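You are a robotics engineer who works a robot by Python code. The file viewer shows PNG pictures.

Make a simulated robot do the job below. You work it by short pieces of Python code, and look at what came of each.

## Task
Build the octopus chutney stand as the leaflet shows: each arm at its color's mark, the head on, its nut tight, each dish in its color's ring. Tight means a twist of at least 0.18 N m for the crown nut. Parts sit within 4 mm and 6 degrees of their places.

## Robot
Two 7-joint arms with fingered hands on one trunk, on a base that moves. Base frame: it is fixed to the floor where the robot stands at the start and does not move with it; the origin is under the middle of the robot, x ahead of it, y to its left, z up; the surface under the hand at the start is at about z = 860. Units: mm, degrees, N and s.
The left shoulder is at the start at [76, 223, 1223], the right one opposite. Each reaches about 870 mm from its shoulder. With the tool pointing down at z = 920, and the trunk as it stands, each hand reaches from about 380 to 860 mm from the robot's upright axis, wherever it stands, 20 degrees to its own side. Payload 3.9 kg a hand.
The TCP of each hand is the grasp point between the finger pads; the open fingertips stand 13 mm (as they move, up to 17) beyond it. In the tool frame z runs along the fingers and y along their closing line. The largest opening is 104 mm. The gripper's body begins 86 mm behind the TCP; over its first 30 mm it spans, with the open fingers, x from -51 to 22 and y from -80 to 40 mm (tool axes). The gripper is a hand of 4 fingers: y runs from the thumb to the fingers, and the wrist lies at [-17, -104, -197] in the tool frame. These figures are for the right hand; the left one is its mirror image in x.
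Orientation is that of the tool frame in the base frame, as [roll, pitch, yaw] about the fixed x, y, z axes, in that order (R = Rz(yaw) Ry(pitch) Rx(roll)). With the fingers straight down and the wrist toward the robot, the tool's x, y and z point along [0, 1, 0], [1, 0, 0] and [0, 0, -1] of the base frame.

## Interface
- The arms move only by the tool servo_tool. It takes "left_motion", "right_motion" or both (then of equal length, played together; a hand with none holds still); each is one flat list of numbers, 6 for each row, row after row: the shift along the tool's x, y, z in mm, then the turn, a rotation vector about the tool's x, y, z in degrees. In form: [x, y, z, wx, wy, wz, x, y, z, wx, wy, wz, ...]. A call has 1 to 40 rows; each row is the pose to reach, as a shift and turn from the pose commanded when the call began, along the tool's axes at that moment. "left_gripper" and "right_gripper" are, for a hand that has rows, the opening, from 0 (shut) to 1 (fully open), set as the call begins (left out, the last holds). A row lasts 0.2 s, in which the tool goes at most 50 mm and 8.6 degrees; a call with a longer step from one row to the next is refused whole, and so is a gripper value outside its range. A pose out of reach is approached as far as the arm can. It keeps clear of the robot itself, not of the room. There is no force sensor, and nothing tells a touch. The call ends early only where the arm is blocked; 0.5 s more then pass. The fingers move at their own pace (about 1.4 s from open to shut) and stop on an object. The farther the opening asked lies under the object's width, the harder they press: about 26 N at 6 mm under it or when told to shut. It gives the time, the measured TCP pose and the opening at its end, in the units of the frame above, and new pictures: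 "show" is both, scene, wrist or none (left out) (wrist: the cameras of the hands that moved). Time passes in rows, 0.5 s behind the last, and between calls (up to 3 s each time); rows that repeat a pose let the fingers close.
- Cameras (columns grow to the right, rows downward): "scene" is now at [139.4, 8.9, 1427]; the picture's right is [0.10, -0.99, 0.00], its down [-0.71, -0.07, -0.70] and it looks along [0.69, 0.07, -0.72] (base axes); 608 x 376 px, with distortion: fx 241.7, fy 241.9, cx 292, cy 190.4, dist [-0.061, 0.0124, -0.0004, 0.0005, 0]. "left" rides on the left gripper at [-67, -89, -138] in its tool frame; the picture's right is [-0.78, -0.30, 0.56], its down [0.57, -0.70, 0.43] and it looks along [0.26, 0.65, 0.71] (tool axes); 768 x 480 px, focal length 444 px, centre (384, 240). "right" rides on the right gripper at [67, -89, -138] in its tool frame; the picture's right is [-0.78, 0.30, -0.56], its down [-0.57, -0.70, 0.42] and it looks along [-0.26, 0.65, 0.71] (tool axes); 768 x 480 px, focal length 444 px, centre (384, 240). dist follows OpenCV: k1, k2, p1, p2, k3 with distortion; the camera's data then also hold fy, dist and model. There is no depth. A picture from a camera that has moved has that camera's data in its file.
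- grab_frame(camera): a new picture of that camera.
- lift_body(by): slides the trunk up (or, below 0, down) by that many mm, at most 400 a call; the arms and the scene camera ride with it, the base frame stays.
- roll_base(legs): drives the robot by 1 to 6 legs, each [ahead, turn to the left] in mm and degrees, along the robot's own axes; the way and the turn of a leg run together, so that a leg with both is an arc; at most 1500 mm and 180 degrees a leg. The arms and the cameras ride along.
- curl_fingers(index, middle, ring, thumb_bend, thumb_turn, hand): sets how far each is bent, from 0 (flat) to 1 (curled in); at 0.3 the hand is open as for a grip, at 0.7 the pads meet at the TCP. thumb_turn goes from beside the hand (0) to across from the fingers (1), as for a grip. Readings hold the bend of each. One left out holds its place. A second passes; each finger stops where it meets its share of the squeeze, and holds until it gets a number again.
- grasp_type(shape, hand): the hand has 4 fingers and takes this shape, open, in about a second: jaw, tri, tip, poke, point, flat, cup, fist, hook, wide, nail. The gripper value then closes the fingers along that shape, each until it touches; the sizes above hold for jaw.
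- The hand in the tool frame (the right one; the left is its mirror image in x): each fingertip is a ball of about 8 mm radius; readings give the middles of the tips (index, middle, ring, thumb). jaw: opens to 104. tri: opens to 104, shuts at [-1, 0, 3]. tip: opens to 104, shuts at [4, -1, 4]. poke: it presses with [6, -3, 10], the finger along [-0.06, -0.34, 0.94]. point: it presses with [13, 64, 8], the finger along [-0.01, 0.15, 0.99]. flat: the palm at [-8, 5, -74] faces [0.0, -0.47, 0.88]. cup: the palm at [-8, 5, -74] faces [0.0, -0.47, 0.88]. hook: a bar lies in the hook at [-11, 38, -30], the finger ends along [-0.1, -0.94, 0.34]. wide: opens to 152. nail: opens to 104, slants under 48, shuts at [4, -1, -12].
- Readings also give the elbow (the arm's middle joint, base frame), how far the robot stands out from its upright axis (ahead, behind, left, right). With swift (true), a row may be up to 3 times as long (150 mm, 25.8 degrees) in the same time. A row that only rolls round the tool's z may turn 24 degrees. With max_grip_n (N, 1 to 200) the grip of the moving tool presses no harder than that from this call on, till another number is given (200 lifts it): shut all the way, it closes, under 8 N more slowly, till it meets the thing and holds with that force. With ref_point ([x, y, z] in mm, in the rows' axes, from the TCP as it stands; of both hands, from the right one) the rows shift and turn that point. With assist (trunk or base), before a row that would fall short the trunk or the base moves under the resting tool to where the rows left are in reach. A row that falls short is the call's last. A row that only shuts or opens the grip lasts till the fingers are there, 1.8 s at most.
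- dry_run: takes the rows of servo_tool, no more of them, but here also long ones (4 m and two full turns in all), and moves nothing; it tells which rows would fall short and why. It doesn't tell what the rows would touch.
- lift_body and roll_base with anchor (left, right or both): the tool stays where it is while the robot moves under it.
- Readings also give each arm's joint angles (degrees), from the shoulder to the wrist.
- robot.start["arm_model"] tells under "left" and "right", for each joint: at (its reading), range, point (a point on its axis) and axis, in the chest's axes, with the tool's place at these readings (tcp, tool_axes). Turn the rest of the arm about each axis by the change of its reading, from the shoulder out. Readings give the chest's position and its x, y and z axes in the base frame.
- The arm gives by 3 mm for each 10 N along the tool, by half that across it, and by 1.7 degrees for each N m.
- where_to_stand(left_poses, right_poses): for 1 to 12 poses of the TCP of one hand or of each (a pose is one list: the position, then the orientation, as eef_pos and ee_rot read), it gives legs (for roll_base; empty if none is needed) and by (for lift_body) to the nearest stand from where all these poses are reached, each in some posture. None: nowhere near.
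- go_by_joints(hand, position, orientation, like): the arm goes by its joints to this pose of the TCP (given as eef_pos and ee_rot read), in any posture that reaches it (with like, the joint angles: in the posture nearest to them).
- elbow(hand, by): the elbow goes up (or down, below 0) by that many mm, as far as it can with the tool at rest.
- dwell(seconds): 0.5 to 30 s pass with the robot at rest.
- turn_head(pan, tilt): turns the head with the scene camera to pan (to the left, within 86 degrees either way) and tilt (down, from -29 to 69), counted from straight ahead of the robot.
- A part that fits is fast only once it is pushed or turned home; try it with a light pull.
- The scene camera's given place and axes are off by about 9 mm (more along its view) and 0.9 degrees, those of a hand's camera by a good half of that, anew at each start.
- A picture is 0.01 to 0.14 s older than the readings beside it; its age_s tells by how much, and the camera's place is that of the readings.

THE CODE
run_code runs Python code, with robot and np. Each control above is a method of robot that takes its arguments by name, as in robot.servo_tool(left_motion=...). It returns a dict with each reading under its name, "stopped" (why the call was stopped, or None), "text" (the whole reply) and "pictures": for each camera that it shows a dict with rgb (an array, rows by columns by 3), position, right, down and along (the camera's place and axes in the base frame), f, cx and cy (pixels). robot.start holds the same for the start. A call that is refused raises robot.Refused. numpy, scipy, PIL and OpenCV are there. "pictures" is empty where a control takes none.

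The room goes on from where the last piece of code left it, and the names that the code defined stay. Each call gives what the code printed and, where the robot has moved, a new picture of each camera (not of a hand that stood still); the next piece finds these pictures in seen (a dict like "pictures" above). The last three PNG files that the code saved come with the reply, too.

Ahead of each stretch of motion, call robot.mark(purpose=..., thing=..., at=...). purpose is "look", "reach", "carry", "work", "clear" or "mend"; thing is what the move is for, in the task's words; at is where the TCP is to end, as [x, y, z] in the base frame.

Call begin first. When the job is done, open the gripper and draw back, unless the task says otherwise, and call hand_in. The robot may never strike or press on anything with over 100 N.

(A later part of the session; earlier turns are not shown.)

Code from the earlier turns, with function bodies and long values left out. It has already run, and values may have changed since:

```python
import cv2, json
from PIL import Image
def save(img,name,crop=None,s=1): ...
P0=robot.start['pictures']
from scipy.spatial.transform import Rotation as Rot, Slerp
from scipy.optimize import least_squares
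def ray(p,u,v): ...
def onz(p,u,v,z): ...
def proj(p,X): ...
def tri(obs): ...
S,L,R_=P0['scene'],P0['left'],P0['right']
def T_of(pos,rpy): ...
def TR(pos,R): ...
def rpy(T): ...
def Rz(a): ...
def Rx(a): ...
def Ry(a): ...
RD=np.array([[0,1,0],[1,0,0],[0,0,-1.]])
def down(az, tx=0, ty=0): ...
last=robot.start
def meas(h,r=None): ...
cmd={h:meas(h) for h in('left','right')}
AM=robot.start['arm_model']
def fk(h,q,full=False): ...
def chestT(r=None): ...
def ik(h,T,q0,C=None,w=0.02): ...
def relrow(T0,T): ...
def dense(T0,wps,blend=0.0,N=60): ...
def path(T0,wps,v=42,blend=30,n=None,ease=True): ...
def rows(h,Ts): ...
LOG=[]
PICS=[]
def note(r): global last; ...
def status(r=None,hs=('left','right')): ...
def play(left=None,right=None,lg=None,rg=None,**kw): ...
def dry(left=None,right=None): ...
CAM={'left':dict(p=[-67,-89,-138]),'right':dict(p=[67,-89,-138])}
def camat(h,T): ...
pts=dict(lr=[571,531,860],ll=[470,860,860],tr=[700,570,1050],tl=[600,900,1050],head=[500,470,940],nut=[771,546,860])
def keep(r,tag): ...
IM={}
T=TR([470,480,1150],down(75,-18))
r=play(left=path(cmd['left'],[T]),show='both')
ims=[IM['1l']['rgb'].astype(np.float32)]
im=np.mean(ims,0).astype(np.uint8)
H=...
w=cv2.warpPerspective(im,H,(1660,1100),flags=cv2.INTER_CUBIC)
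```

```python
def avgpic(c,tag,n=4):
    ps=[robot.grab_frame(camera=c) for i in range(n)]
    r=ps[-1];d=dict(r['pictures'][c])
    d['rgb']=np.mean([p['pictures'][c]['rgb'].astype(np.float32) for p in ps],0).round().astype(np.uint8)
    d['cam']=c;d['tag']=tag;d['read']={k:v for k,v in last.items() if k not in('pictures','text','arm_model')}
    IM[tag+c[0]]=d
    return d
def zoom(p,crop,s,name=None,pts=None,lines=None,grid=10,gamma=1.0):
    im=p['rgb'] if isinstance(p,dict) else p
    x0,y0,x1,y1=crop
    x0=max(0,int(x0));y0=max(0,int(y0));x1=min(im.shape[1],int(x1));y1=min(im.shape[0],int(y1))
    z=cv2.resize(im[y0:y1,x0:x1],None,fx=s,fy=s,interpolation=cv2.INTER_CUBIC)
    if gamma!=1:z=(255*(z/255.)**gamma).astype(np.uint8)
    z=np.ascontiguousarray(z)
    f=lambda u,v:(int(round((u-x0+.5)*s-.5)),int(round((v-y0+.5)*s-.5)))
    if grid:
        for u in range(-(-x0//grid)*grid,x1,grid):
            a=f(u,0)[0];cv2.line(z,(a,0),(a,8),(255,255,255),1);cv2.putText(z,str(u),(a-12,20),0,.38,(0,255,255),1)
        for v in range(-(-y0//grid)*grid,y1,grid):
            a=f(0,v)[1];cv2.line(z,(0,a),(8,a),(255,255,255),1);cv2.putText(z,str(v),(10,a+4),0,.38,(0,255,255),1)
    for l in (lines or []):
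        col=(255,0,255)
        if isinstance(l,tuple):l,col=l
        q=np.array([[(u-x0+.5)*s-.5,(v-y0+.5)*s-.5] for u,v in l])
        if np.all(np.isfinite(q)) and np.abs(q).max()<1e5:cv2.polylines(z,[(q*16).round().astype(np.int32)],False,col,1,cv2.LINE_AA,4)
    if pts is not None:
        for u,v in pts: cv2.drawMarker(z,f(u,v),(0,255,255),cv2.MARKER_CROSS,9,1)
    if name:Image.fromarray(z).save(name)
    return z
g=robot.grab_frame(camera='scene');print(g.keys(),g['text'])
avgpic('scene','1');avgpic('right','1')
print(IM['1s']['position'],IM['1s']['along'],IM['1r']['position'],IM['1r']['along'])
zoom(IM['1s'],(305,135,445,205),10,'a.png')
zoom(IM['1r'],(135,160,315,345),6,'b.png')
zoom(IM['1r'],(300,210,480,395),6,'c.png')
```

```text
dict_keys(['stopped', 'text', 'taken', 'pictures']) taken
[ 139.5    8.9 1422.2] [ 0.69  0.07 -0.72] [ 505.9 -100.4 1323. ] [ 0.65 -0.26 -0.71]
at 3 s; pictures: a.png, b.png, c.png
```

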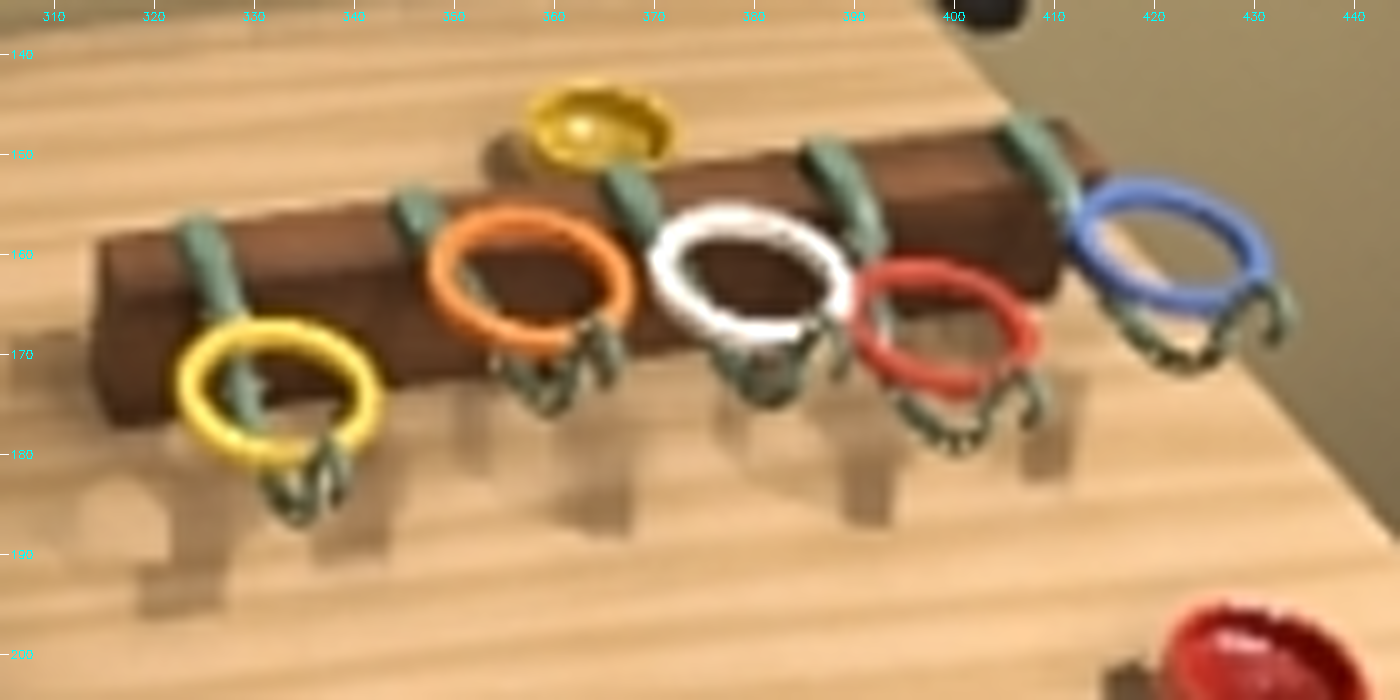

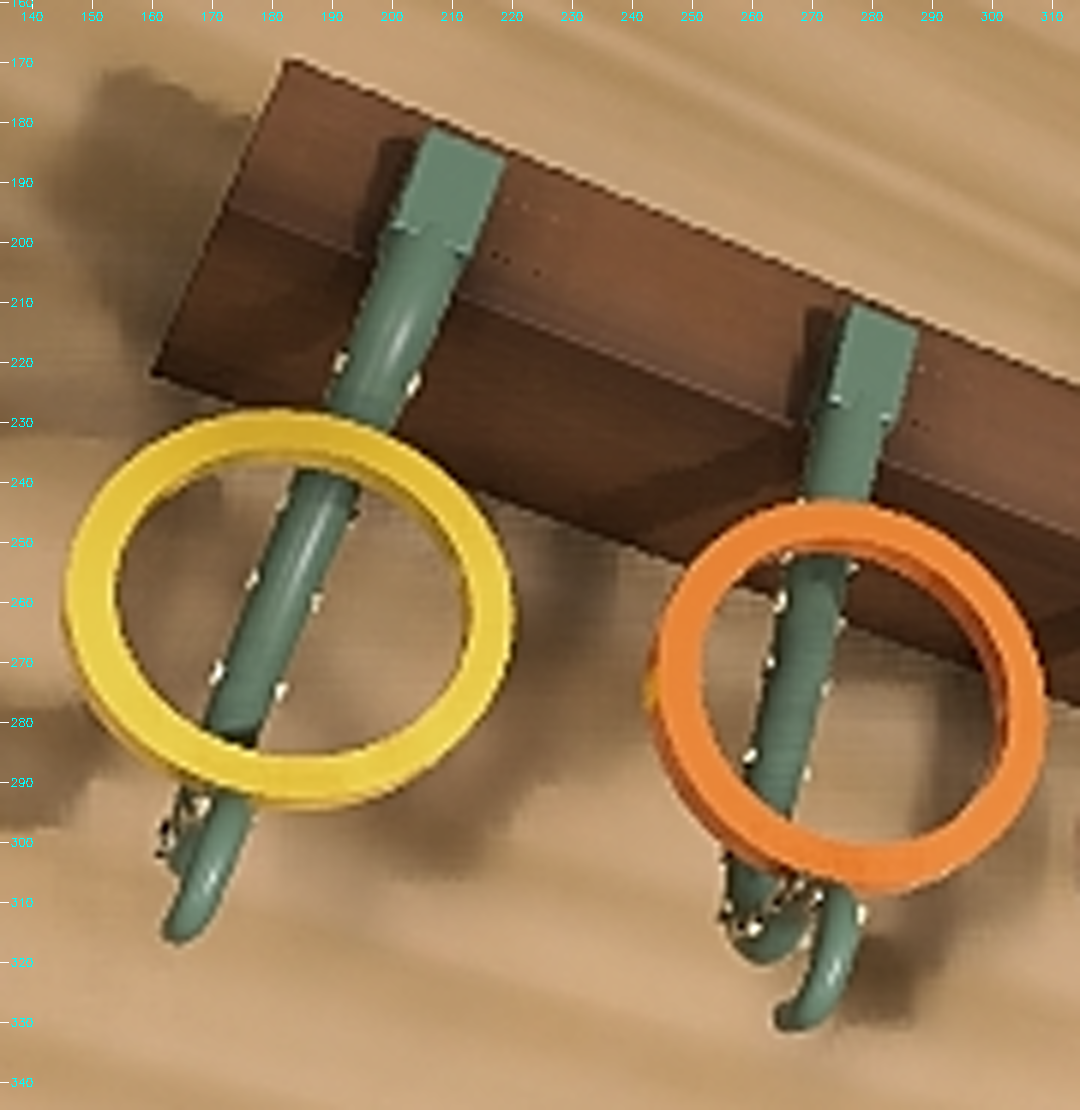

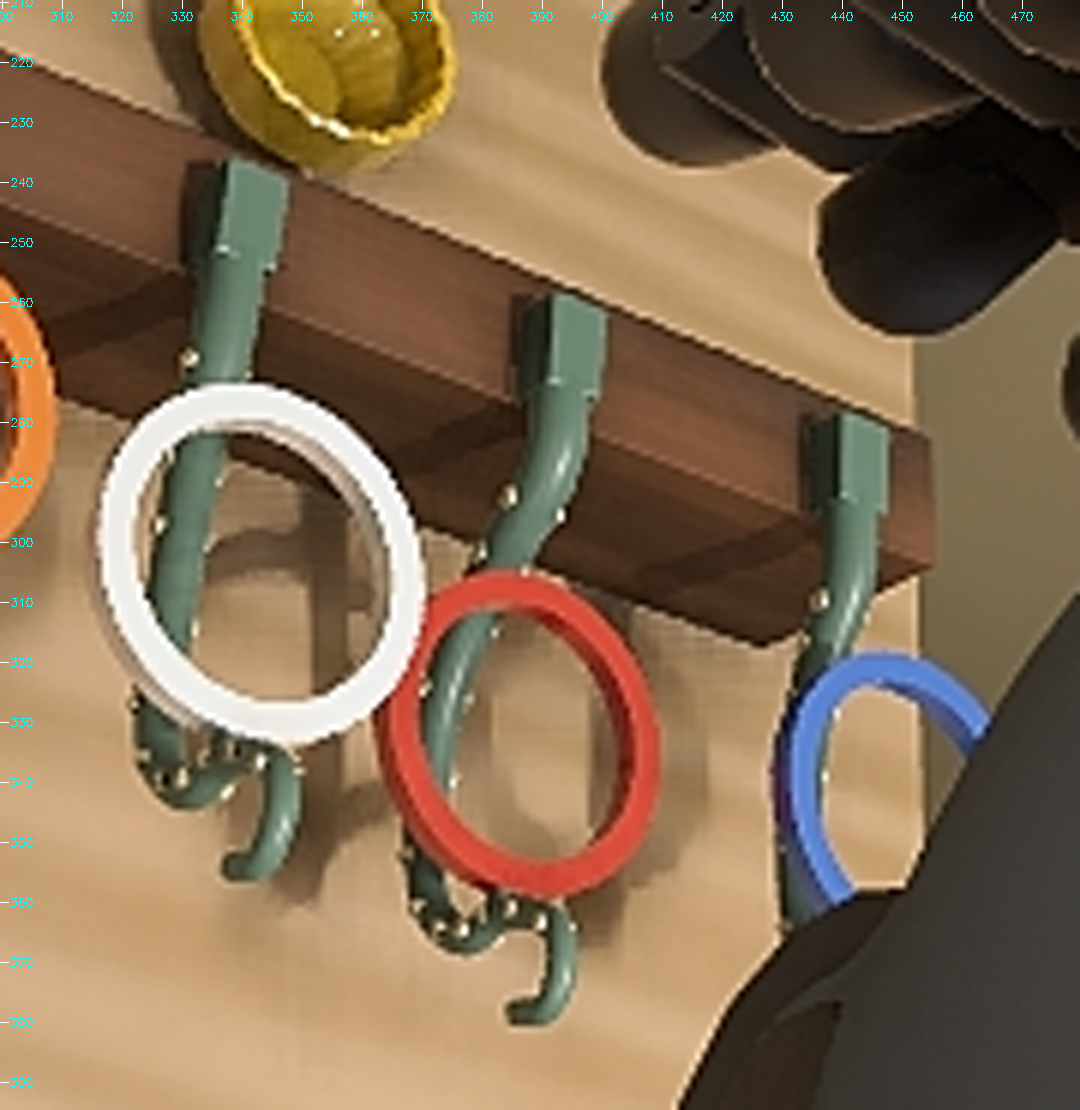

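```python
zoom(IM['1s'],(210,138,290,236),12,'a.png')
zoom(IM['0l'],(535,90,705,270),6,'b.png')
zoom(IM['0s'],(115,110,195,235),9,'c.png')
```

```text
at 3 s; pictures: a.png, b.png, c.png
```

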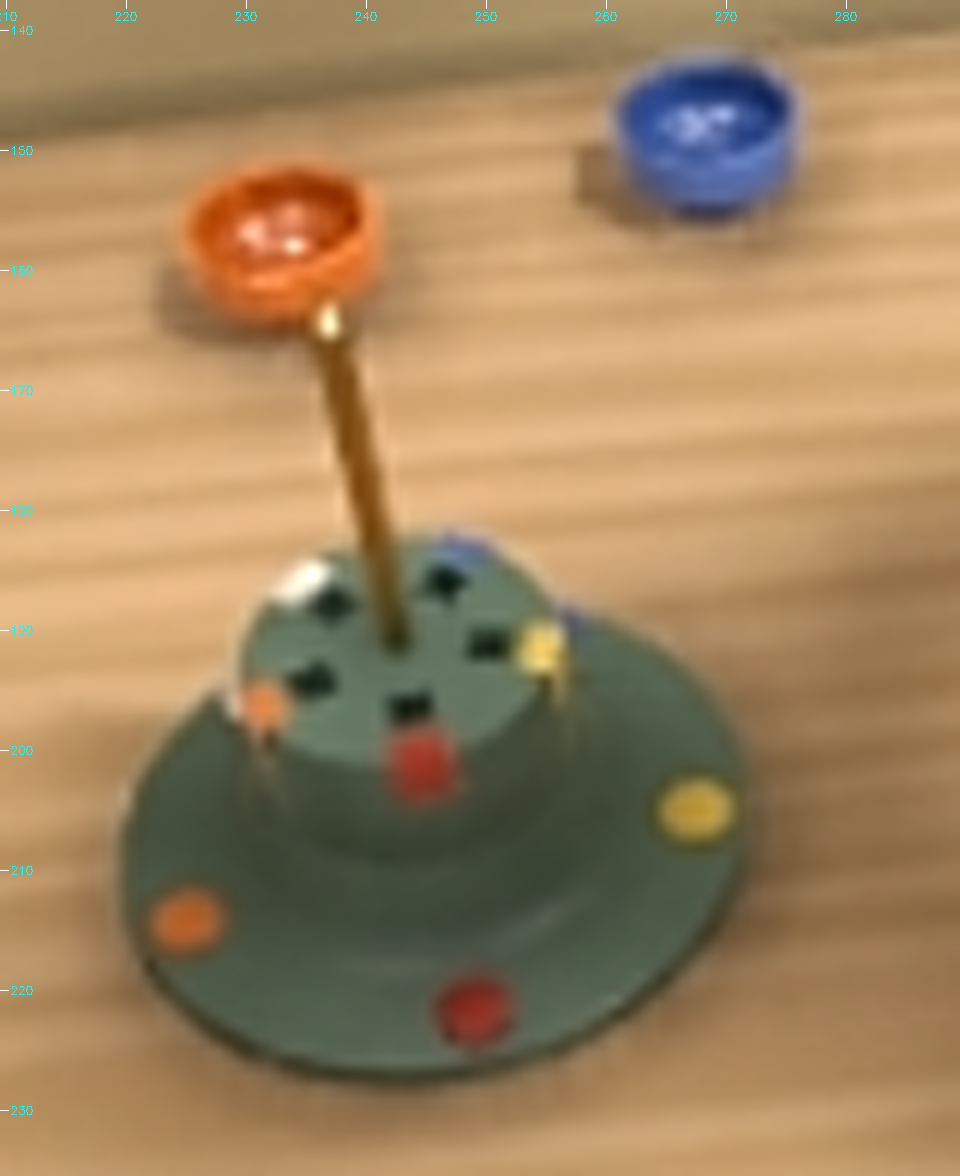

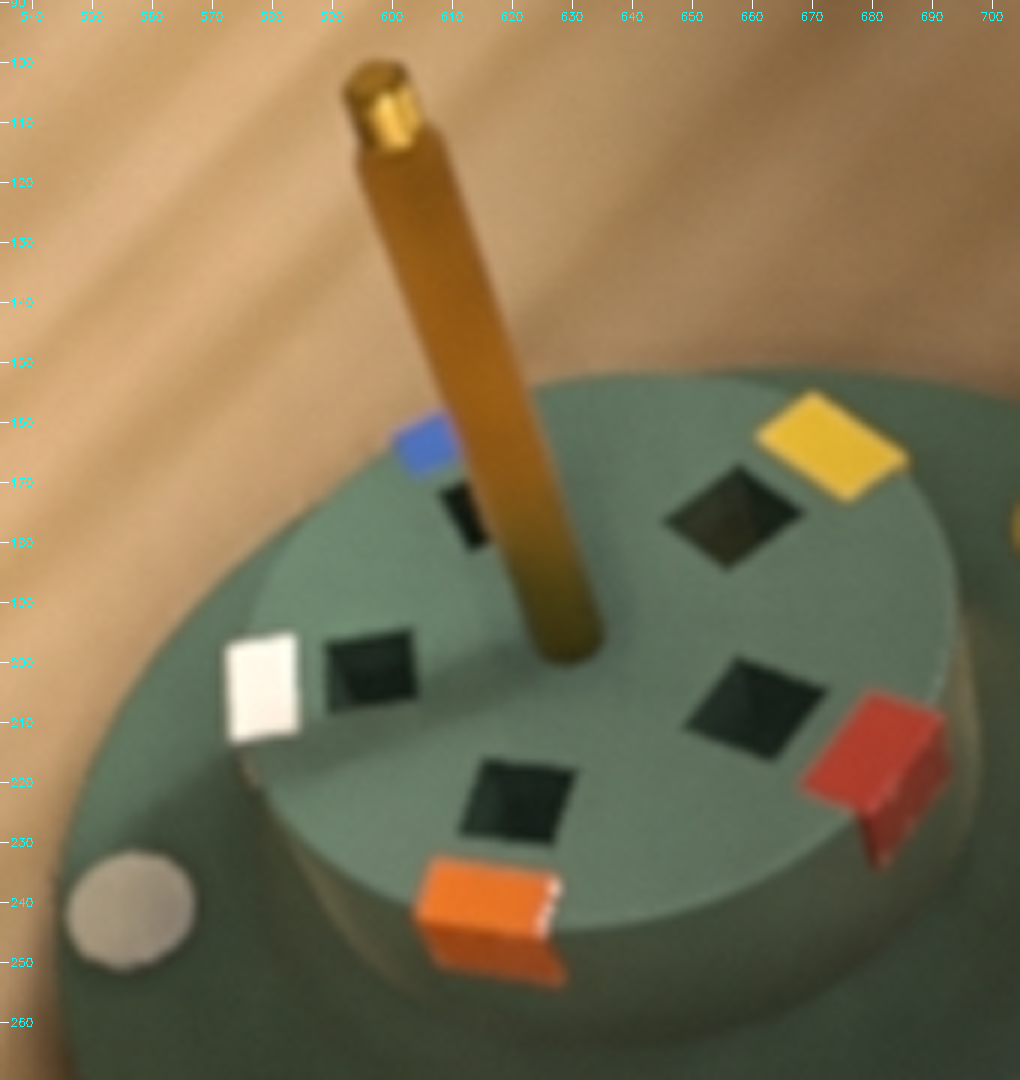

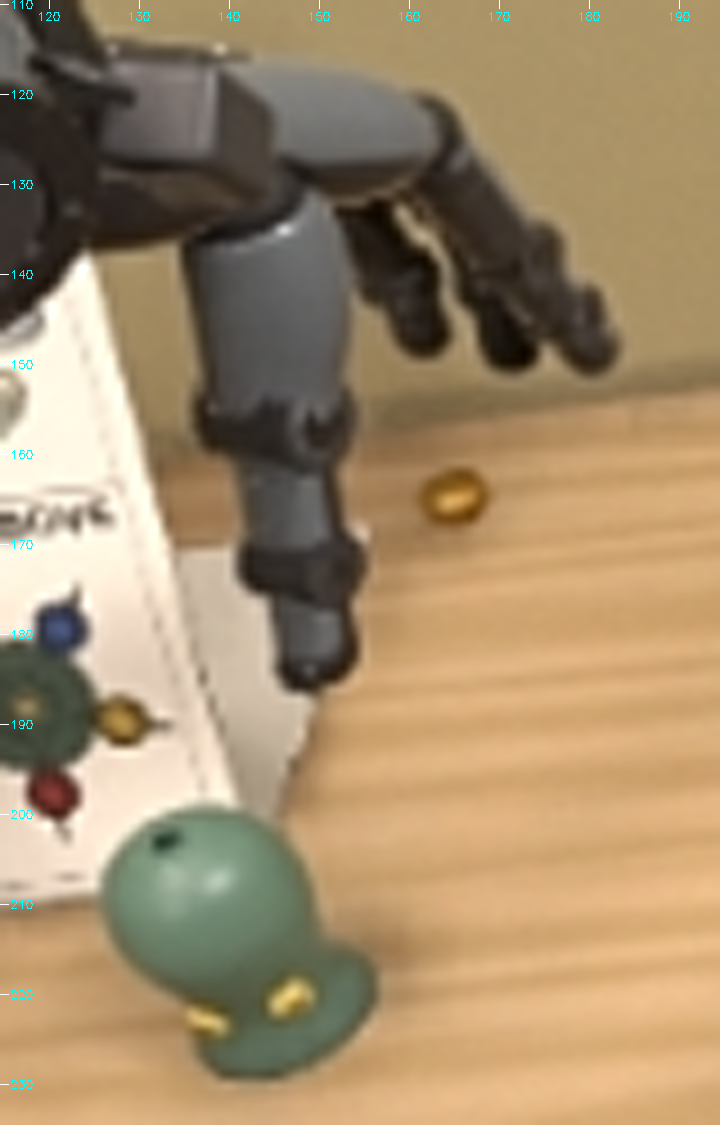

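```python
from scipy.sparse import lil_matrix
class Trk(dict):
    used=None
    def __getitem__(s,k):
        if s.used is not None:s.used.add(k)
        return dict.__getitem__(s,k)
PR=Trk();PRI={};OBS={}
def par(n,v,sig=None,reset=False):
    if n not in PR or reset:
        PR[n]=np.atleast_1d(np.array(v,float))
        PRI[n]=(PR[n].copy(),np.ones(len(PR[n]))*(1e3 if sig is None else np.array(sig,float)))
for c,s in(('scene',[6,6,9,.6,.6,.6]),('left',[3,3,5,.35,.35,.35]),('right',[3,3,5,.35,.35,.35])):par('cam_'+c,np.zeros(6),s)
def rv(w):
    return cv2.Rodrigues(np.radians(np.array(w,float)))[0]
def cam(k,P=PR):
    p=IM[k];d=P['cam_'+p['cam']]
    if 'e_'+k in P:d=d+P['e_'+k]
    R=np.array([p['right'],p['down'],p['along']]).T
    R2=R@rv(d[3:]);q={a:p[a] for a in('f','cx','cy','fy','dist') if a in p}
    q.update(position=np.array(p['position'])+R@d[:3],right=R2[:,0],down=R2[:,1],along=R2[:,2])
    return q
def useim(k): par('e_'+k,np.zeros(6),[.3,.3,.3,.07,.07,.07])
def obs(k,name,fn,uv,sig=.5):
    useim(k);uv=np.array(uv,float).reshape(-1,2)
    OBS[(k,name)]=lambda P:((proj(cam(k,P),fn(P))-uv)/sig).ravel()
def pt(name,ob,sig=.5):
    if name not in PR:
        if len(ob)>1:par(name,tri([(cam(k),*uv) for k,uv in ob.items()])[0])
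        else:
            k,uv=list(ob.items())[0];par(name,onz(cam(k),*uv,880))
    for k,uv in ob.items():obs(k,name,lambda P:P[name],uv,sig)
def solve(free=None,keys=None,it=8,verbose=True):
    keys=list(OBS) if keys is None else keys
    dep={}
    for k in keys:
        PR.used=set();OBS[k](PR);dep[k]=PR.used;PR.used=None
    names=[n for n in PR if any(n in d for d in dep.values()) and (free is None or n in free)]
    keys=[k for k in keys if dep[k]&set(names)]
    off={};N=0
    for n in names:off[n]=N;N+=len(PR[n])
    for _ in range(it):
        A=np.zeros((N,N));b=np.zeros(N)
        for k in keys:
            r0=OBS[k](PR);w=1/np.sqrt(1+(r0/2.)**2);cols=[];J=[]
            for n in dep[k]:
                if n in off:
                    v=PR[n]
                    for j in range(len(v)):
                        v[j]+=1e-3;J.append((OBS[k](PR)-r0)/1e-3*w);v[j]-=1e-3;cols.append(off[n]+j)
            J=np.array(J).T
            A[np.ix_(cols,cols)]+=J.T@J;b[cols]+=J.T@(r0*w)
        for n in names:
            m,s=PRI[n];i=np.arange(len(m))+off[n]
            A[i,i]+=1/s**2;b[i]+=(PR[n]-m)/s**2
        dx=-np.linalg.solve(A,b)
        for n in names:PR[n]+=dx[off[n]:off[n]+len(PR[n])]
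        if np.abs(dx).max()<.01:break
    C=np.linalg.inv(A);global SD
    SD={n:np.sqrt(np.diag(C))[off[n]:off[n]+len(PR[n])] for n in names}
    if verbose:
        bad=[(k,round(float(np.sqrt(np.mean(OBS[k](PR)**2))),1)) for k in keys];print('worst',sorted(bad,key=lambda a:-a[1])[:8])
def show(*ns):
    for n in ns:print(n,PR[n],'+-',SD.get(n))
COL=['red','yellow','blue','white','orange']
par('hub',[590,188,940,203]);par('hubg',[24,5.5,40]) # hole radius, half width, hub radius
par('dot',[66,885]);par('rodh',[100]);par('ztab',[860],8)
def hubT(c,P=PR):
    h=P['hub'];R=Rz(h[3]+72*COL.index(c));return TR(h[:3]+R[:,0]*P['hubg'][0],R)
def ap(T,X):return np.atleast_2d(np.array(X,float))@T[:3,:3].T+T[:3,3]
SQ=np.array([[1,1,0],[1,-1,0],[-1,-1,0],[-1,1,0.]])
def holec(c):return lambda P:hubT(c,P)[:3,3]
def holesq(c):return lambda P:ap(hubT(c,P),SQ*P['hubg'][1])
def dotc(c):return lambda P:np.r_[P['hub'][:2]+hubT(c,P)[:2,0]*P['dot'][0],P['dot'][1]]
rodtop=lambda P:P['hub'][:3]+[0,0,P['rodh'][0]]
def obs_any(k,name,fn,uvs,sig=.5):
    q=proj(cam(k),fn(PR));uvs=np.array(uvs,float)
    c0=q-q.mean(0)+uvs.mean(0) if len(q)==len(uvs) else q
    idx=[int(np.argmin(np.linalg.norm(c0-u,axis=1))) for u in uvs]
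    obs(k,name,lambda P:fn(P)[idx],uvs,sig)
for c,uv in dict(red=(243.7,196.3),yellow=(250.2,191.2),blue=(246.6,186),white=(237.2,187.8),orange=(235.4,194.3)).items():obs('1s','h'+c,holec(c),uv,.3)
for c,uv in dict(red=(249,221.8),yellow=(267.6,204.9),orange=(225.1,214.2)).items():obs('1s','d'+c,dotc(c),uv,.3)
for c,uv in dict(red=(735.7,271.7),yellow=(718.5,176.5),orange=(618.5,308.2),white=(556.5,241.2)).items():obs('0l','d'+c,dotc(c),uv,.7)
for c,uvs in dict(white=[(588.7,196.5),(603.7,194.3),(604.7,206.3),(589.3,208.7)],orange=[(615.3,215.7),(631.3,217.7),(627,230.8),(610.7,228.7)],red=[(657.7,198.7),(673,204.5),(663.7,216.7),(648.3,211)],yellow=[(658,167),(669,175.3),(656,184.7),(645,176.5)]).items():obs_any('0l','h'+c,holesq(c),uvs)
obs('0l','rod',rodtop,(597.3,104),.7);obs('1s','rod',rodtop,(236.7,162.8),.7)
# rack: origin = top of yellow's root, back edge middle; x axis = along arms
RK=['yellow','orange','white','red','blue']
par('rack',[795,-45,925,197]);par('rackg',[75,20,7]) # spacing, block length, half width
def rackT(c,P=PR):
    h=P['rack'];R=Rz(h[3]);return TR(h[:3]+R[:,1]*P['rackg'][0]*RK.index(c),R)
def blocksq(c):return lambda P:ap(rackT(c,P),np.array([[0,-1,0],[0,1,0],[1,1,0],[1,-1,0]])*[P['rackg'][1],P['rackg'][2],0])
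for c,uvs in dict(yellow=[(206.5,180.7),(219,185.5),(212.5,202),(199.7,196.8)],orange=[(276.8,210.2),(287.7,214.7),(284,230),(272.5,225.5)],white=[(338,236.3),(347.7,240.2),(345.5,254.5),(335.8,250.7)],red=[(392,258.5),(400.7,262.3),(399.5,276),(391,272.7)],blue=[(440,278.7),(448,282),(447.7,295.3),(439.7,292)]).items():obs('1r','b'+c,blocksq(c),uvs)
for c,uv in dict(yellow=(324.3,156.2),orange=(345.7,153.4),white=(366.6,151.1),red=(386.8,148.7),blue=(406.3,146.3)).items():obs('1s','b'+c,(lambda c:lambda P:rackT(c,P)[:3,3])(c),uv,.5)
par('rackb',[-8,25,-28,328,912])
def rackcorn(P):
    a=P['rackb'];T=rackT('yellow',P);X=ap(T,[[a[0],a[2],0],[a[1],a[2],0],[a[1],a[2],0],[a[0],a[3],0],[a[1],a[3],0],[a[1],a[3],0]])
    X[:,2]=[a[4],a[4],P['ztab'][0],a[4],a[4],P['ztab'][0]];return X
obs('1r','rackb',rackcorn,[(182.3,169.2),(172,193.5),(159.5,222),(454.7,282.5),(455,303.5),(427,317.3)])
obs('1s','rackb',rackcorn,[(314.3,158.7),(315,165),(315.3,177.2),(411,146.5),(415.5,152),(410,164)],.8)
pt('d_blue',{'1s':(268.3,147),'0l':(501,50.5),'1r':(83.5,36.5)},1)
pt('d_orange',{'1s':(233,156.5),'0l':(440.5,148.5)},1)
pt('d_yellow',{'1s':(364.5,147.3),'1r':(356.5,214.5)},1)
pt('d_white',{'1s':(332.8,217.8),'1r':(66,416)},1)
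pt('headtop',{'0s':(133,203),'1l':(665.7,450.3)},.5)
pt('leafc',{'0s':(117.5,188.2),'1l':(625.7,302.7),'0l':(255,462)},.7)
for c,a,b in [('yellow',(332.6,173.4),(183,259.6)),('orange',(357.7,161.9),(276.7,274.8)),('white',(379.8,161.3),(343.5,303)),('red',(399.2,166.9),(387.3,331.7))]:pt('ring_'+c,{'1s':a,'1r':b},.6)
# fingertips seen by the scene camera
tipsL=ap(meas('left',robot.start),robot.start['left_fingertips'])
obs('0s','tipsL',lambda P:tipsL,[(179.8,147.5),(171,147.5),(161.5,146),(149.5,182)],1.2)
solve();show('cam_scene','cam_left','cam_right','hub','hubg','dot','rodh','ztab','rack','rackg','rackb','d_blue','d_orange','d_yellow','d_white','headtop')
for c in RK[:4]:print(c,ap(np.linalg.inv(rackT(c)),PR['ring_'+c]))
print(proj(cam('0s'),tipsL))
```

```text
worst [(('1s', 'hblue'), 1.2), (('1r', 'byellow'), 0.9), (('1s', 'dred'), 0.8), (('1s', 'rackb'), 0.8), (('1s', 'horange'), 0.7), (('1r', 'bblue'), 0.6), (('1r', 'rackb'), 0.5), (('0s', 'leafc'), 0.5)]
cam_scene [ 8.37 -0.1  -6.08  0.09  0.32  0.45] +- [3.28 3.57 3.49 0.31 0.25 0.23]
cam_left [-3.54  0.73  0.11  0.1  -0.38  0.58] +- [1.57 1.86 1.91 0.25 0.18 0.21]
cam_right [-2.25 -1.42 -0.73  0.22 -0.08 -0.22] +- [2.69 2.42 3.46 0.27 0.23 0.24]
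hub [604.43 186.2  928.56 201.85] +- [2.47 1.62 3.88 0.29]
hubg [21.97  5.2  40.  ] +- [   0.24    0.08 1000.  ]
dot [ 67.4  869.99] +- [0.72 4.48]
rodh [103.5] +- [1.28]
ztab [857.22] +- [5.75]
rack [784.99 -47.42 931.87 196.21] +- [5.61 2.73 5.48 0.31]
rackg [75.72 20.07  6.41] +- [1.02 0.42 0.16]
rackb [-13.11  18.87 -30.27 334.43 917.23] +- [2.78 2.66 0.53 4.33 5.19]
d_blue [880.61 159.87 886.81] +- [6.19 2.58 5.4 ]
d_orange [818.89 280.76 881.31] +- [12.08  3.12 11.27]
d_yellow [ 909.13 -204.88  889.58] +- [14.9   5.62 14.6 ]
d_white [560.05 -75.2  891.27] +- [3.75 2.7  7.29]
headtop [522.5  477.31 943.04] +- [1.83 2.3  4.17]
yellow [[91.5  -0.97  3.67]]
orange [[93.48 -1.43 38.1 ]]
white [[94.44 -3.16 30.25]]
red [[91.34 -1.21 -6.96]]
[[179.63 148.02]
 [170.84 147.55]
 [160.84 145.67]
 [149.38 181.67]]
at 3 s; pictures: none, as the robot has not moved
```

```python
cs=cam('1s')
for n,uv in dict(FR=(478.5,233),BR=(391,128.5),F=(50,308),F0=(0,318.5),nut=(165,164.5),red=(430.5,202.5),booksFR=(50,277),booksBR=(77,224)).items():print(n,onz(cs,*uv,{'red':887,'nut':868}.get(n,860)))
def grip_pose(Tarm,side,s,h,tilt=0):
    # Tarm: x along the arm, z up. side=+1: tool +x points to the peg (right index to the peg)
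    R=Tarm[:3,:3]@down(90*side,0,0)@Ry(tilt)
    return TR(ap(Tarm,[s,0,h])[0],R)
jobs={}
for c,side,s in[('blue',1,10),('yellow',1,10),('red',1,10),('orange',-1,30),('white',-1,30)]:
    A=grip_pose(rackT(c),side,s+6.5,-6);B=grip_pose(hubT(c),side,s,8);jobs[c]=(A,B)
    print(c,A[:3,3],rpy(A),B[:3,3],rpy(B),A[:3,0])
pl=lambda T:[float(x) for x in np.r_[T[:3,3],rpy(T)]]
r=robot.where_to_stand(right_poses=[pl(T) for c in jobs for T in jobs[c]]);print(r['text'])
r=robot.where_to_stand(right_poses=[pl(T) for c in ['blue','yellow','red'] for T in jobs[c]]);print(r['text'])
for h in('left','right'):
    p=np.array(AM[h]['point']);print(np.linalg.norm(np.diff(p,axis=0),axis=1),np.linalg.norm(p[3]-p[1]),np.linalg.norm(p[5]-p[3]))
    print(fk(h,np.zeros(7),True))
```

```text
FR [ 564.27 -498.69  860.  ]
BR [1107.91 -351.63  860.  ]
F [255.93 576.3  860.  ]
F0 [221.48 675.41 860.  ]
nut [769.02 527.96 868.  ]
red [ 647.05 -373.32  887.  ]
booksFR [324.94 635.67 860.  ]
booksBR [487.49 682.39 860.  ]
blue [ 853.72 -342.86  925.87] [180.     0.    16.21] [635.43 178.38 936.56] [180.     0.   165.85] [0.96 0.28 0.  ]
yellow [769.14 -52.03 925.87] [180.     0.    16.21] [606.58 154.3  936.56] [180.     0.    93.85] [0.96 0.28 0.  ]
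red [ 832.57 -270.16  925.87] [180.     0.    16.21] [574.76 174.3  936.56] [180.     0.    21.85] [0.96 0.28 0.  ]
orange [ 771.08 -130.32  925.87] [ 180.      0.   -163.79] [571.13 226.1  936.56] [180.     0.   129.85] [-0.96 -0.28  0.  ]
white [ 792.23 -203.03  925.87] [ 180.      0.   -163.79] [632.09 230.2  936.56] [180.     0.    57.85] [-0.96 -0.28  0.  ]
legs: [[0.0, 14.0], [309.2, 0.0], [0.0, -14.0]]
by: 0.0
legs: [[0.0, 18.4], [237.2, 0.0], [0.0, -18.4]]
by: 0.0
[ 69.47  86.78 204.65 113.16 239.78  55.06] 290.7833041974728 351.54870217368176
(array([[  -0.  ,    0.8 ,   -0.6 ,   35.12],
       [   1.  ,    0.  ,   -0.  ,  267.7 ],
       [  -0.  ,   -0.6 ,   -0.8 , -849.97],
       [   0.  ,    0.  ,    0.  ,    1.  ]]), array([[  69.8 ,  153.5 ,    0.1 ],
       [  69.81,  222.97,    0.11],
       [  69.79,  223.  ,  -86.67],
       [  99.59,  222.99, -289.14],
       [  69.8 ,  222.96, -398.31],
       [  69.93,  284.51, -630.06],
       [  69.95,  284.53, -685.12]]))
[ 69.52  86.71 204.59 113.05 239.79  54.98] 290.65668751982986 342.6923547440182
(array([[   0.  ,    0.8 ,   -0.6 ,   35.11],
       [   1.  ,   -0.  ,    0.  , -267.72],
       [   0.  ,   -0.6 ,   -0.8 , -849.6 ],
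       [   0.  ,    0.  ,    0.  ,    1.  ]]), array([[  69.8 , -153.6 ,    0.1 ],
       [  69.76, -223.12,    0.11],
       [  69.81, -223.03,  -86.59],
       [  99.63, -223.01, -289.  ],
       [  69.87, -223.01, -398.07],
       [  69.92, -284.57, -629.82],
       [  69.94, -284.52, -684.8 ]]))
at 3 s; pictures: scene
```

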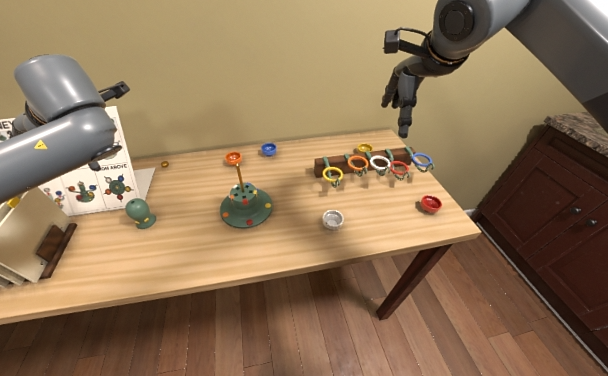

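```python
AX={h:np.array(AM[h]['axis'])/np.linalg.norm(AM[h]['axis'],axis=1)[:,None] for h in AM}
PT={h:np.array(AM[h]['point']) for h in AM};AT={h:np.array(AM[h]['at']) for h in AM};RG={h:np.array(AM[h]['range']) for h in AM}
def fkj(h,q):
    R=np.eye(3);t=np.zeros(3);A=np.zeros((7,3));Pp=np.zeros((7,3))
    for i in range(7):
        A[i]=R@AX[h][i];Pp[i]=R@PT[h][i]+t
        Ri=cv2.Rodrigues(AX[h][i]*np.radians(q[i]-AT[h][i]))[0]
        t=t+R@(PT[h][i]-Ri@PT[h][i]);R=R@Ri
    p=R@np.array(AM[h]['tcp'])+t;Rt=R@np.array(AM[h]['tool_axes']).T
    J=np.vstack([np.cross(A,p-Pp).T,A.T*200])
    return p,Rt,J,Pp
def ik2(h,Tc,q0,n=40,ns=0.05):
    q=np.array(q0,float);lo,hi=RG[h].T;mid=(lo+hi)/2;hr=(hi-lo)/2
    for i in range(n):
        p,R,J,_=fkj(h,q)
        e=np.r_[Tc[:3,3]-p,200*cv2.Rodrigues(Tc[:3,:3]@R.T)[0].ravel()]
        Jp=J.T@np.linalg.inv(J@J.T+30*np.eye(6))
        x=(q-mid)/hr
        g=-(x**5)*ns*(1 if i<n-6 else 0)*3
        dq=np.degrees(Jp@e+(np.eye(7)-Jp@J)@g)
        dq*=min(1,20/np.abs(dq).max())
        q=np.clip(q+dq,lo,hi)
    p,R,J,_=fkj(h,q);e=np.r_[Tc[:3,3]-p,200*cv2.Rodrigues(Tc[:3,:3]@R.T)[0].ravel()]
    return q,np.linalg.norm(e),np.min(np.minimum(q-lo,hi-q))
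def Cof(x,y,hd,z):return TR([x,y,z],Rz(hd))
def follow(h,Ts,q,C):
    Ci=np.linalg.inv(C);out=[]
    for T in Ts:
        q,e,m=ik2(h,Ci@T,q,n=14);out.append((q,e,m))
    return out
def up(T,d):
    T=T.copy();T[2,3]+=d;return T
def yawpath(A,B,dyaw,n=8,lift=130):
    return [TR(A[:3,3]*(1-t)+B[:3,3]*t+[0,0,lift],Rz(dyaw*t)@A[:3,:3]) for t in np.linspace(0,1,n)]
DY=dict(blue=149.6,yellow=77.6,red=5.6,orange=-66.4,white=-138.4)
import time
qR=np.array(last['right_joint angles'])
def evalstand(C,verbose=False):
    res=[];q=qR;T=TR(ap(C,[593,-167,-36])[0],C[:3,:3]@down(0));prev=T
    for c in ['blue','yellow','red','orange','white']:
        A,B=jobs[c]
        o=follow('right',path(prev,[up(A,100)],v=140,ease=False),q,C);q=o[-1][0]
        o1=follow('right',[A,A],q,C);o2=follow('right',yawpath(A,B,DY[c]),o1[-1][0],C);o3=follow('right',[B,B],o2[-1][0],C)
        q=o3[-1][0];prev=up(B,100)
        res.append((c[0],round(o1[-1][1]),round(o1[-1][2]),round(max(a[1] for a in o2)),round(o3[-1][1]),round(o3[-1][2])))
        if verbose:print(c,o1[-1][0].round(),o3[-1][0].round())
    return res
t=time.time()
for x,y,hd in[(250,0,0),(270,-20,16),(300,-100,16),(280,-40,5),(250,60,0),(260,40,-10)]:
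    for z in(1220,1320,1400):
        print(x,y,hd,z,evalstand(Cof(x,y,hd,z)))
print(time.time()-t)
```

```text
code10:22: RuntimeWarning: divide by zero encountered in scalar divide
  dq*=min(1,20/np.abs(dq).max())
250 0 0 1220 [('b', 0, 31, 0, 0, 8), ('y', 0, 27, 0, 0, 34), ('r', 0, 33, 0, 0, 12), ('o', 330, 0, 287, 0, 34), ('w', 374, 0, 331, 0, 12)]
250 0 0 1320 [('b', 0, 39, 0, 0, 16), ('y', 0, 30, 0, 0, 23), ('r', 0, 39, 0, 0, 4), ('o', 0, 0, 4, 0, 20), ('w', 1, 0, 36, 0, 3)]
250 0 0 1400 [('b', 0, 39, 0, 0, 24), ('y', 0, 33, 0, 0, 17), ('r', 0, 39, 0, 18, 0), ('o', 0, 1, 2, 0, 18), ('w', 0, 1, 8, 33, 0)]
270 -20 16 1220 [('b', 0, 29, 0, 0, 29), ('y', 0, 24, 0, 0, 32), ('r', 0, 29, 0, 0, 24), ('o', 298, 0, 252, 0, 34), ('w', 338, 0, 292, 0, 25)]
270 -20 16 1320 [('b', 0, 36, 0, 0, 36), ('y', 0, 28, 0, 0, 31), ('r', 0, 38, 0, 0, 17), ('o', 20, 0, 156, 0, 31), ('w', 65, 0, 391, 0, 16)]
270 -20 16 1400 [('b', 0, 34, 0, 0, 26), ('y', 0, 31, 0, 0, 25), ('r', 0, 40, 0, 0, 11), ('o', 0, 1, 70, 0, 20), ('w', 0, 0, 134, 0, 11)]
300 -100 16 1220 [('b', 0, 22, 0, 0, 39), ('y', 0, 25, 0, 0, 28), ('r', 0, 26, 0, 0, 8), ('o', 255, 0, 211, 0, 28), ('w', 292, 0, 245, 0, 8)]
300 -100 16 1320 [('b', 0, 30, 0, 0, 40), ('y', 0, 28, 0, 0, 18), ('r', 0, 33, 0, 5, 0), ('o', 3, 0, 48, 0, 17), ('w', 17, 0, 151, 14, 0)]
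300 -100 16 1400 [('b', 0, 36, 0, 0, 31), ('y', 0, 30, 0, 0, 13), ('r', 0, 37, 0, 86, 0), ('o', 0, 4, 19, 0, 13), ('w', 0, 1, 66, 109, 0)]
280 -40 5 1220 [('b', 0, 27, 0, 0, 24), ('y', 0, 26, 0, 0, 29), ('r', 0, 30, 0, 0, 8), ('o', 293, 0, 250, 0, 29), ('w', 331, 0, 287, 0, 8)]
280 -40 5 1320 [('b', 0, 34, 0, 0, 38), ('y', 0, 29, 0, 0, 19), ('r', 0, 37, 0, 0, 0), ('o', 1, 0, 12, 0, 17), ('w', 5, 0, 63, 5, 0)]
280 -40 5 1400 [('b', 0, 37, 0, 0, 31), ('y', 0, 31, 0, 0, 13), ('r', 0, 38, 0, 57, 0), ('o', 0, 2, 6, 0, 14), ('w', 0, 1, 22, 75, 0)]
250 60 0 1220 [('b', 0, 35, 4, 0, 4), ('y', 0, 27, 0, 0, 29), ('r', 0, 35, 0, 0, 22), ('o', 354, 0, 311, 0, 30), ('w', 408, 0, 363, 0, 23)]
250 60 0 1320 [('b', 0, 40, 0, 0, 21), ('y', 0, 31, 0, 0, 31), ('r', 0, 41, 0, 0, 14), ('o', 2, 0, 37, 0, 27), ('w', 14, 0, 71, 0, 14)]
250 60 0 1400 [('b', 0, 38, 0, 0, 29), ('y', 0, 34, 0, 0, 24), ('r', 0, 41, 0, 0, 9), ('o', 0, 0, 8, 0, 15), ('w', 0, 1, 36, 0, 9)]
260 40 -10 1220 [('b', 0, 34, 16, 10, 0), ('y', 0, 28, 0, 0, 31), ('r', 0, 36, 0, 0, 9), ('o', 361, 0, 318, 0, 31), ('w', 428, 0, 374, 0, 9)]
260 40 -10 1320 [('b', 0, 41, 11, 5, 0), ('y', 0, 31, 0, 0, 20), ('r', 0, 39, 0, 0, 1), ('o', 0, 1, 0, 0, 18), ('w', 0, 0, 2, 2, 0)]
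260 40 -10 1400 [('b', 0, 39, 6, 25, 0), ('y', 0, 31, 0, 0, 14), ('r', 0, 39, 0, 35, 0), ('o', 0, 1, 0, 0, 15), ('w', 0, 1, 0, 50, 0)]
14.49833869934082
at 3 s; pictures: none, as the robot has not moved
```

```python
import warnings;warnings.filterwarnings('ignore')
print(evalstand(Cof(250,0,0,1320),True))
qR0=np.array(last['right_joint angles'])
qR=qR0.copy();qR[4]+=180;qR[5]*=-1;qR[6]+=180
qR,e,m=ik2('right',np.linalg.inv(chestT())@cmd['right'],qR);print(qR,e,m)
for x,y,hd in[(250,0,0),(270,-20,16),(280,-40,5),(250,60,0),(240,80,10),(270,20,10)]:
    for z in(1220,1290,1360):
        print(x,y,hd,z,evalstand(Cof(x,y,hd,z)))
print(evalstand(Cof(270,20,10,1290),True))
```

```text
blue [  70.   58.  -91.   74. -122.   76.  -64.] [  96.   18. -111.   89. -100.   16. -156.]
yellow [  91.   21. -110.   73.  -99.   85.  -34.] [ 108.   -0. -109.   95. -119.   66.  -53.]
red [  83.   50. -108.   78. -112.   75.  -52.] [ 103.  -19. -109.   58.  -80.   91.  -18.]
orange [ 105.   30. -147.   75. -157.  -48. -125.] [ 109.   -3. -107.   93. -128.   48.  -77.]
white [ 100.   37. -147.   68. -162.  -56. -127.] [ 101.  -20. -105.   54. -101.   83.  -50.]
[('b', 0, 39, 0, 0, 16), ('y', 0, 30, 0, 0, 23), ('r', 0, 39, 0, 0, 4), ('o', 0, 0, 4, 0, 20), ('w', 1, 0, 36, 0, 3)]
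[ 77.64  73.2  -53.93 117.73  71.63 -83.38  62.28] 1.657256204579568e-13 26.267041472855567
250 0 0 1220 [('b', 0, 25, 0, 0, 26), ('y', 0, 7, 0, 0, 21), ('r', 0, 25, 0, 3, 0), ('o', 0, 43, 0, 0, 26), ('w', 0, 43, 0, 0, 15)]
250 0 0 1290 [('b', 0, 28, 0, 0, 33), ('y', 0, 9, 0, 0, 28), ('r', 0, 26, 11, 8, 0), ('o', 0, 32, 0, 0, 28), ('w', 0, 37, 0, 0, 7)]
250 0 0 1360 [('b', 0, 32, 0, 0, 42), ('y', 0, 6, 3, 0, 29), ('r', 0, 26, 37, 28, 0), ('o', 0, 34, 0, 0, 26), ('w', 0, 36, 0, 0, 4)]
270 -20 16 1220 [('b', 0, 24, 96, 0, 15), ('y', 15, 0, 0, 0, 12), ('r', 0, 18, 15, 4, 0), ('o', 0, 25, 56, 0, 18), ('w', 0, 29, 76, 0, 10)]
270 -20 16 1290 [('b', 0, 30, 68, 0, 22), ('y', 7, 0, 6, 0, 20), ('r', 0, 21, 46, 7, 0), ('o', 0, 31, 31, 0, 26), ('w', 0, 33, 49, 0, 10)]
270 -20 16 1360 [('b', 0, 32, 7, 0, 31), ('y', 0, 7, 6, 0, 20), ('r', 0, 20, 135, 54, 0), ('o', 0, 39, 0, 0, 34), ('w', 0, 46, 36, 0, 3)]
280 -40 5 1220 [('b', 0, 21, 16, 0, 25), ('y', 3, 0, 0, 0, 23), ('r', 0, 22, 0, 5, 0), ('o', 0, 31, 0, 0, 29), ('w', 0, 37, 0, 0, 11)]
280 -40 5 1290 [('b', 0, 24, 0, 0, 32), ('y', 3, 0, 0, 0, 29), ('r', 0, 21, 22, 25, 0), ('o', 0, 28, 0, 0, 24), ('w', 0, 35, 516, 265, 0)]
280 -40 5 1360 [('b', 0, 27, 0, 0, 41), ('y', 0, 7, 0, 0, 26), ('r', 0, 22, 57, 51, 0), ('o', 0, 31, 0, 0, 22), ('w', 0, 32, 18, 0, 0)]
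250 60 0 1220 [('b', 0, 29, 4, 0, 18), ('y', 0, 10, 0, 0, 10), ('r', 0, 27, 0, 3, 0), ('o', 0, 39, 0, 0, 15), ('w', 0, 39, 0, 0, 16)]
250 60 0 1290 [('b', 0, 33, 0, 0, 24), ('y', 0, 12, 0, 0, 18), ('r', 0, 29, 21, 6, 0), ('o', 0, 38, 1, 0, 22), ('w', 0, 41, 457, 479, 0)]
250 60 0 1360 [('b', 0, 37, 0, 0, 33), ('y', 0, 3, 22, 0, 27), ('r', 0, 29, 54, 30, 0), ('o', 0, 41, 0, 0, 30), ('w', 0, 40, 19, 0, 16)]
240 80 10 1220 [('b', 0, 34, 70, 0, 9), ('y', 0, 10, 44, 0, 2), ('r', 0, 30, 11, 2, 0), ('o', 0, 30, 79, 0, 7), ('w', 0, 31, 56, 0, 11)]
240 80 10 1290 [('b', 0, 38, 47, 0, 16), ('y', 0, 10, 23, 0, 10), ('r', 0, 32, 38, 4, 0), ('o', 0, 34, 53, 0, 15), ('w', 0, 36, 30, 0, 13)]
240 80 10 1360 [('b', 0, 42, 0, 0, 25), ('y', 0, 3, 24, 0, 22), ('r', 0, 32, 80, 53, 0), ('o', 0, 42, 121, 119, 0), ('w', 0, 29, 539, 227, 0)]
270 20 10 1220 [('b', 0, 28, 88, 0, 13), ('y', 0, 0, 0, 0, 9), ('r', 0, 22, 9, 4, 0), ('o', 0, 31, 55, 0, 14), ('w', 0, 31, 54, 0, 10)]
270 20 10 1290 [('b', 0, 31, 60, 0, 20), ('y', 0, 2, 0, 0, 17), ('r', 0, 27, 35, 6, 0), ('o', 0, 36, 33, 0, 23), ('w', 0, 36, 31, 0, 11)]
270 20 10 1360 [('b', 0, 35, 0, 0, 30), ('y', 0, 7, 4, 0, 23), ('r', 0, 22, 113, 37, 0), ('o', 0, 38, 0, 0, 36), ('w', 0, 49, 45, 0, 5)]
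blue [ 44.  82. -74. 108.  47. -84. 133.] [ 50.  40. -81. 124.  33. -54.  36.]
yellow [  72.   48.  -95.  115.   64. -104.  170.] [  85.   22. -109.  127.   37.  -92.  140.]
red [ 58.  78. -89. 115.  50. -88. 145.] [ 146.  -20. -116.   95.  146.  -61.  172.]
orange [ 63.  80. -84. 108. 126. -49. -77.] [ 64.  21. -98. 121.  17. -81.  95.]
white [ 52.  83. -72.  99. 128. -59. -87.] [  93.    1. -102.   98.   71.  -96.  161.]
[('b', 0, 31, 60, 0, 20), ('y', 0, 2, 0, 0, 17), ('r', 0, 27, 35, 6, 0), ('o', 0, 36, 33, 0, 23), ('w', 0, 36, 31, 0, 11)]
at 3 s; pictures: none, as the robot has not moved
```

```python
c0=cam('0s')
ht=PR['headtop']
for z in(880,885,890):
    e1=onz(c0,137.5,223,z)-ht;e2=onz(c0,147,220.3,z)-ht
    print(z,e1,e2,np.degrees(np.arctan2(e1[1],e1[0])),np.degrees(np.arctan2(e2[1],e2[0])))
qR1=qR0.copy();qR2=np.array([77.64,73.2,-53.93,117.73,71.63,-83.38,62.28])
qL=np.array(robot.start['left_joint angles'])
def chain(h,q,C,Ts):
    prev=C@fk(h,q);res=[]
    for T in Ts:
        o=follow(h,path(prev,[T],v=160,ease=False)+[T],q,C);q=o[-1][0];prev=T
        res.append((round(o[-1][1]),round(o[-1][2])))
    return res,q
def ev(C):
    Ts=[]
    for c in['blue','yellow','red']:
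        A,B=jobs[c];Ts+=[A,up(B,130),B]
    r1,_=chain('right',qR1,C,Ts);Ts=[]
    for c in['orange','white']:
        A,B=jobs[c];Ts+=[A,up(B,130),B]
    r2,_=chain('right',qR2,C,Ts)
    r3,_=chain('left',qL,C,[TR([522,477,915],down(0)),TR([604,186,1120],down(-10)),TR([604,186,1000],down(-10)),TR([769,528,875],down(10)),TR([604,186,1040],down(60)),TR([604,186,1040],down(-60)),TR([819,281,880],down(0)),TR([535,269,990],down(0)),TR([880,160,880],down(0))])
    f=lambda r:' '.join(('%d'%m if e<2 else 'X%d'%e) for e,m in r)
    return f(r1)+' | '+f(r2)+' | '+f(r3)
for x,y,hd in[(150,0,0),(190,0,0),(190,-40,0),(190,40,0),(200,-20,8),(200,-60,16),(170,40,-6)]:
    for z in(1220,1290):
        print(x,y,hd,z,ev(Cof(x,y,hd,z)))
```

```text
880 [-21.89   5.7  -63.04] [ -9.69 -17.71 -63.04] 165.39765409195024 -118.69789125008701
885 [-25.2    1.33 -58.04] [-13.11 -21.87 -58.04] 176.98867760792993 -120.93652690020097
890 [-28.5   -3.05 -53.04] [-16.52 -26.04 -53.04] -173.88750674154915 -122.40162750083992
150 0 0 1220 35 X62 X74 24 44 39 36 13 13 | 34 33 38 30 15 15 | 13 X27 X26 63 2 5 50 X190 X300
150 0 0 1290 39 X66 X89 28 44 33 41 15 7 | 37 36 35 32 10 10 | 19 X25 3 69 X107 8 61 X56 53
190 0 0 1220 32 X33 X37 24 42 37 35 14 13 | 38 28 33 37 16 16 | 8 X82 X89 54 X40 X24 41 X162 X253
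190 0 0 1290 37 X34 X44 27 43 31 40 16 8 | 42 31 34 40 9 11 | 15 X68 X14 62 3 2 49 X99 39
190 -40 0 1220 30 X31 X35 23 42 31 34 11 4 | 40 34 31 39 15 6 | 15 X72 X88 61 X55 1 43 X97 X232
190 -40 0 1290 35 X31 X44 26 36 24 38 10 X19 | 44 29 27 42 9 0 | 21 X78 X22 66 2 4 54 X87 45
190 40 0 1220 34 X40 X44 24 36 39 37 16 21 | 36 20 26 34 16 24 | 2 X75 X73 49 X16 X46 39 X273 52
190 40 0 1290 40 X41 X51 28 37 38 42 18 15 | 39 23 33 37 8 20 | 10 X41 0 58 2 2 46 X91 34
200 -20 8 1220 28 X5 1 23 39 42 33 13 18 | 43 25 30 39 15 21 | 12 X56 X57 60 X16 2 46 X197 X306
200 -20 8 1290 34 0 2 25 41 35 38 16 13 | 47 27 38 42 8 17 | 19 X51 0 68 0 7 48 X67 38
200 -60 16 1220 27 5 10 21 37 43 31 11 20 | 42 27 32 35 14 23 | 22 X8 X6 66 3 11 56 X126 51
200 -60 16 1290 33 7 14 24 39 37 36 14 16 | 47 25 38 38 8 19 | 28 X9 5 55 X41 12 66 X30 43
170 40 -6 1220 37 X67 X81 25 44 39 38 15 14 | 31 27 33 27 16 16 | 3 X77 X81 50 X25 X45 39 X217 53
170 40 -6 1290 35 X73 X96 29 45 32 43 18 8 | 35 30 35 29 9 12 | 11 X45 0 57 2 1 48 X98 37
at 3 s; pictures: none, as the robot has not moved
```

```python
def legs_end(legs):
    x,y,h=0,0,0
    for a,t in legs:
        hm=np.radians(h+t/2);x+=a*np.cos(hm);y+=a*np.sin(hm);h+=t
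    return round(x),round(y),round(h),'to edge',round(404-(x*.961+y*.276))
for X in([900,0,930],[1000,0,930],[1100,0,930],[1200,0,1000],[1300,0,1000]):
    r=robot.where_to_stand(right_poses=[pl(TR(X,down(0)))]);print(X,r['text'].replace('\n',' '),legs_end(r['legs']) if r.get('legs') else None)
```

```text
[900, 0, 930] legs: [[0.0, 18.4], [237.2, 0.0], [0.0, -18.4]] by: 0.0 (225, 75, 0, 'to edge', 167)
[1000, 0, 930] legs: [[375.0, 0.0]] by: 0.0 (375, 0, 0, 'to edge', 44)
[1100, 0, 930] legs: [[0.0, 11.3], [382.4, 0.0], [0.0, 3.7]] by: 0.0 (375, 75, 15, 'to edge', 23)
[1200, 0, 1000] legs: [[0.0, -9.5], [456.2, 0.0], [0.0, 39.5]] by: 0.0 (450, -75, 30, 'to edge', -8)
[1300, 0, 1000] legs: [[0.0, -9.5], [456.2, 0.0], [0.0, 39.5]] by: 0.0 (450, -75, 30, 'to edge', -8)
at 3 s; pictures: scene
```

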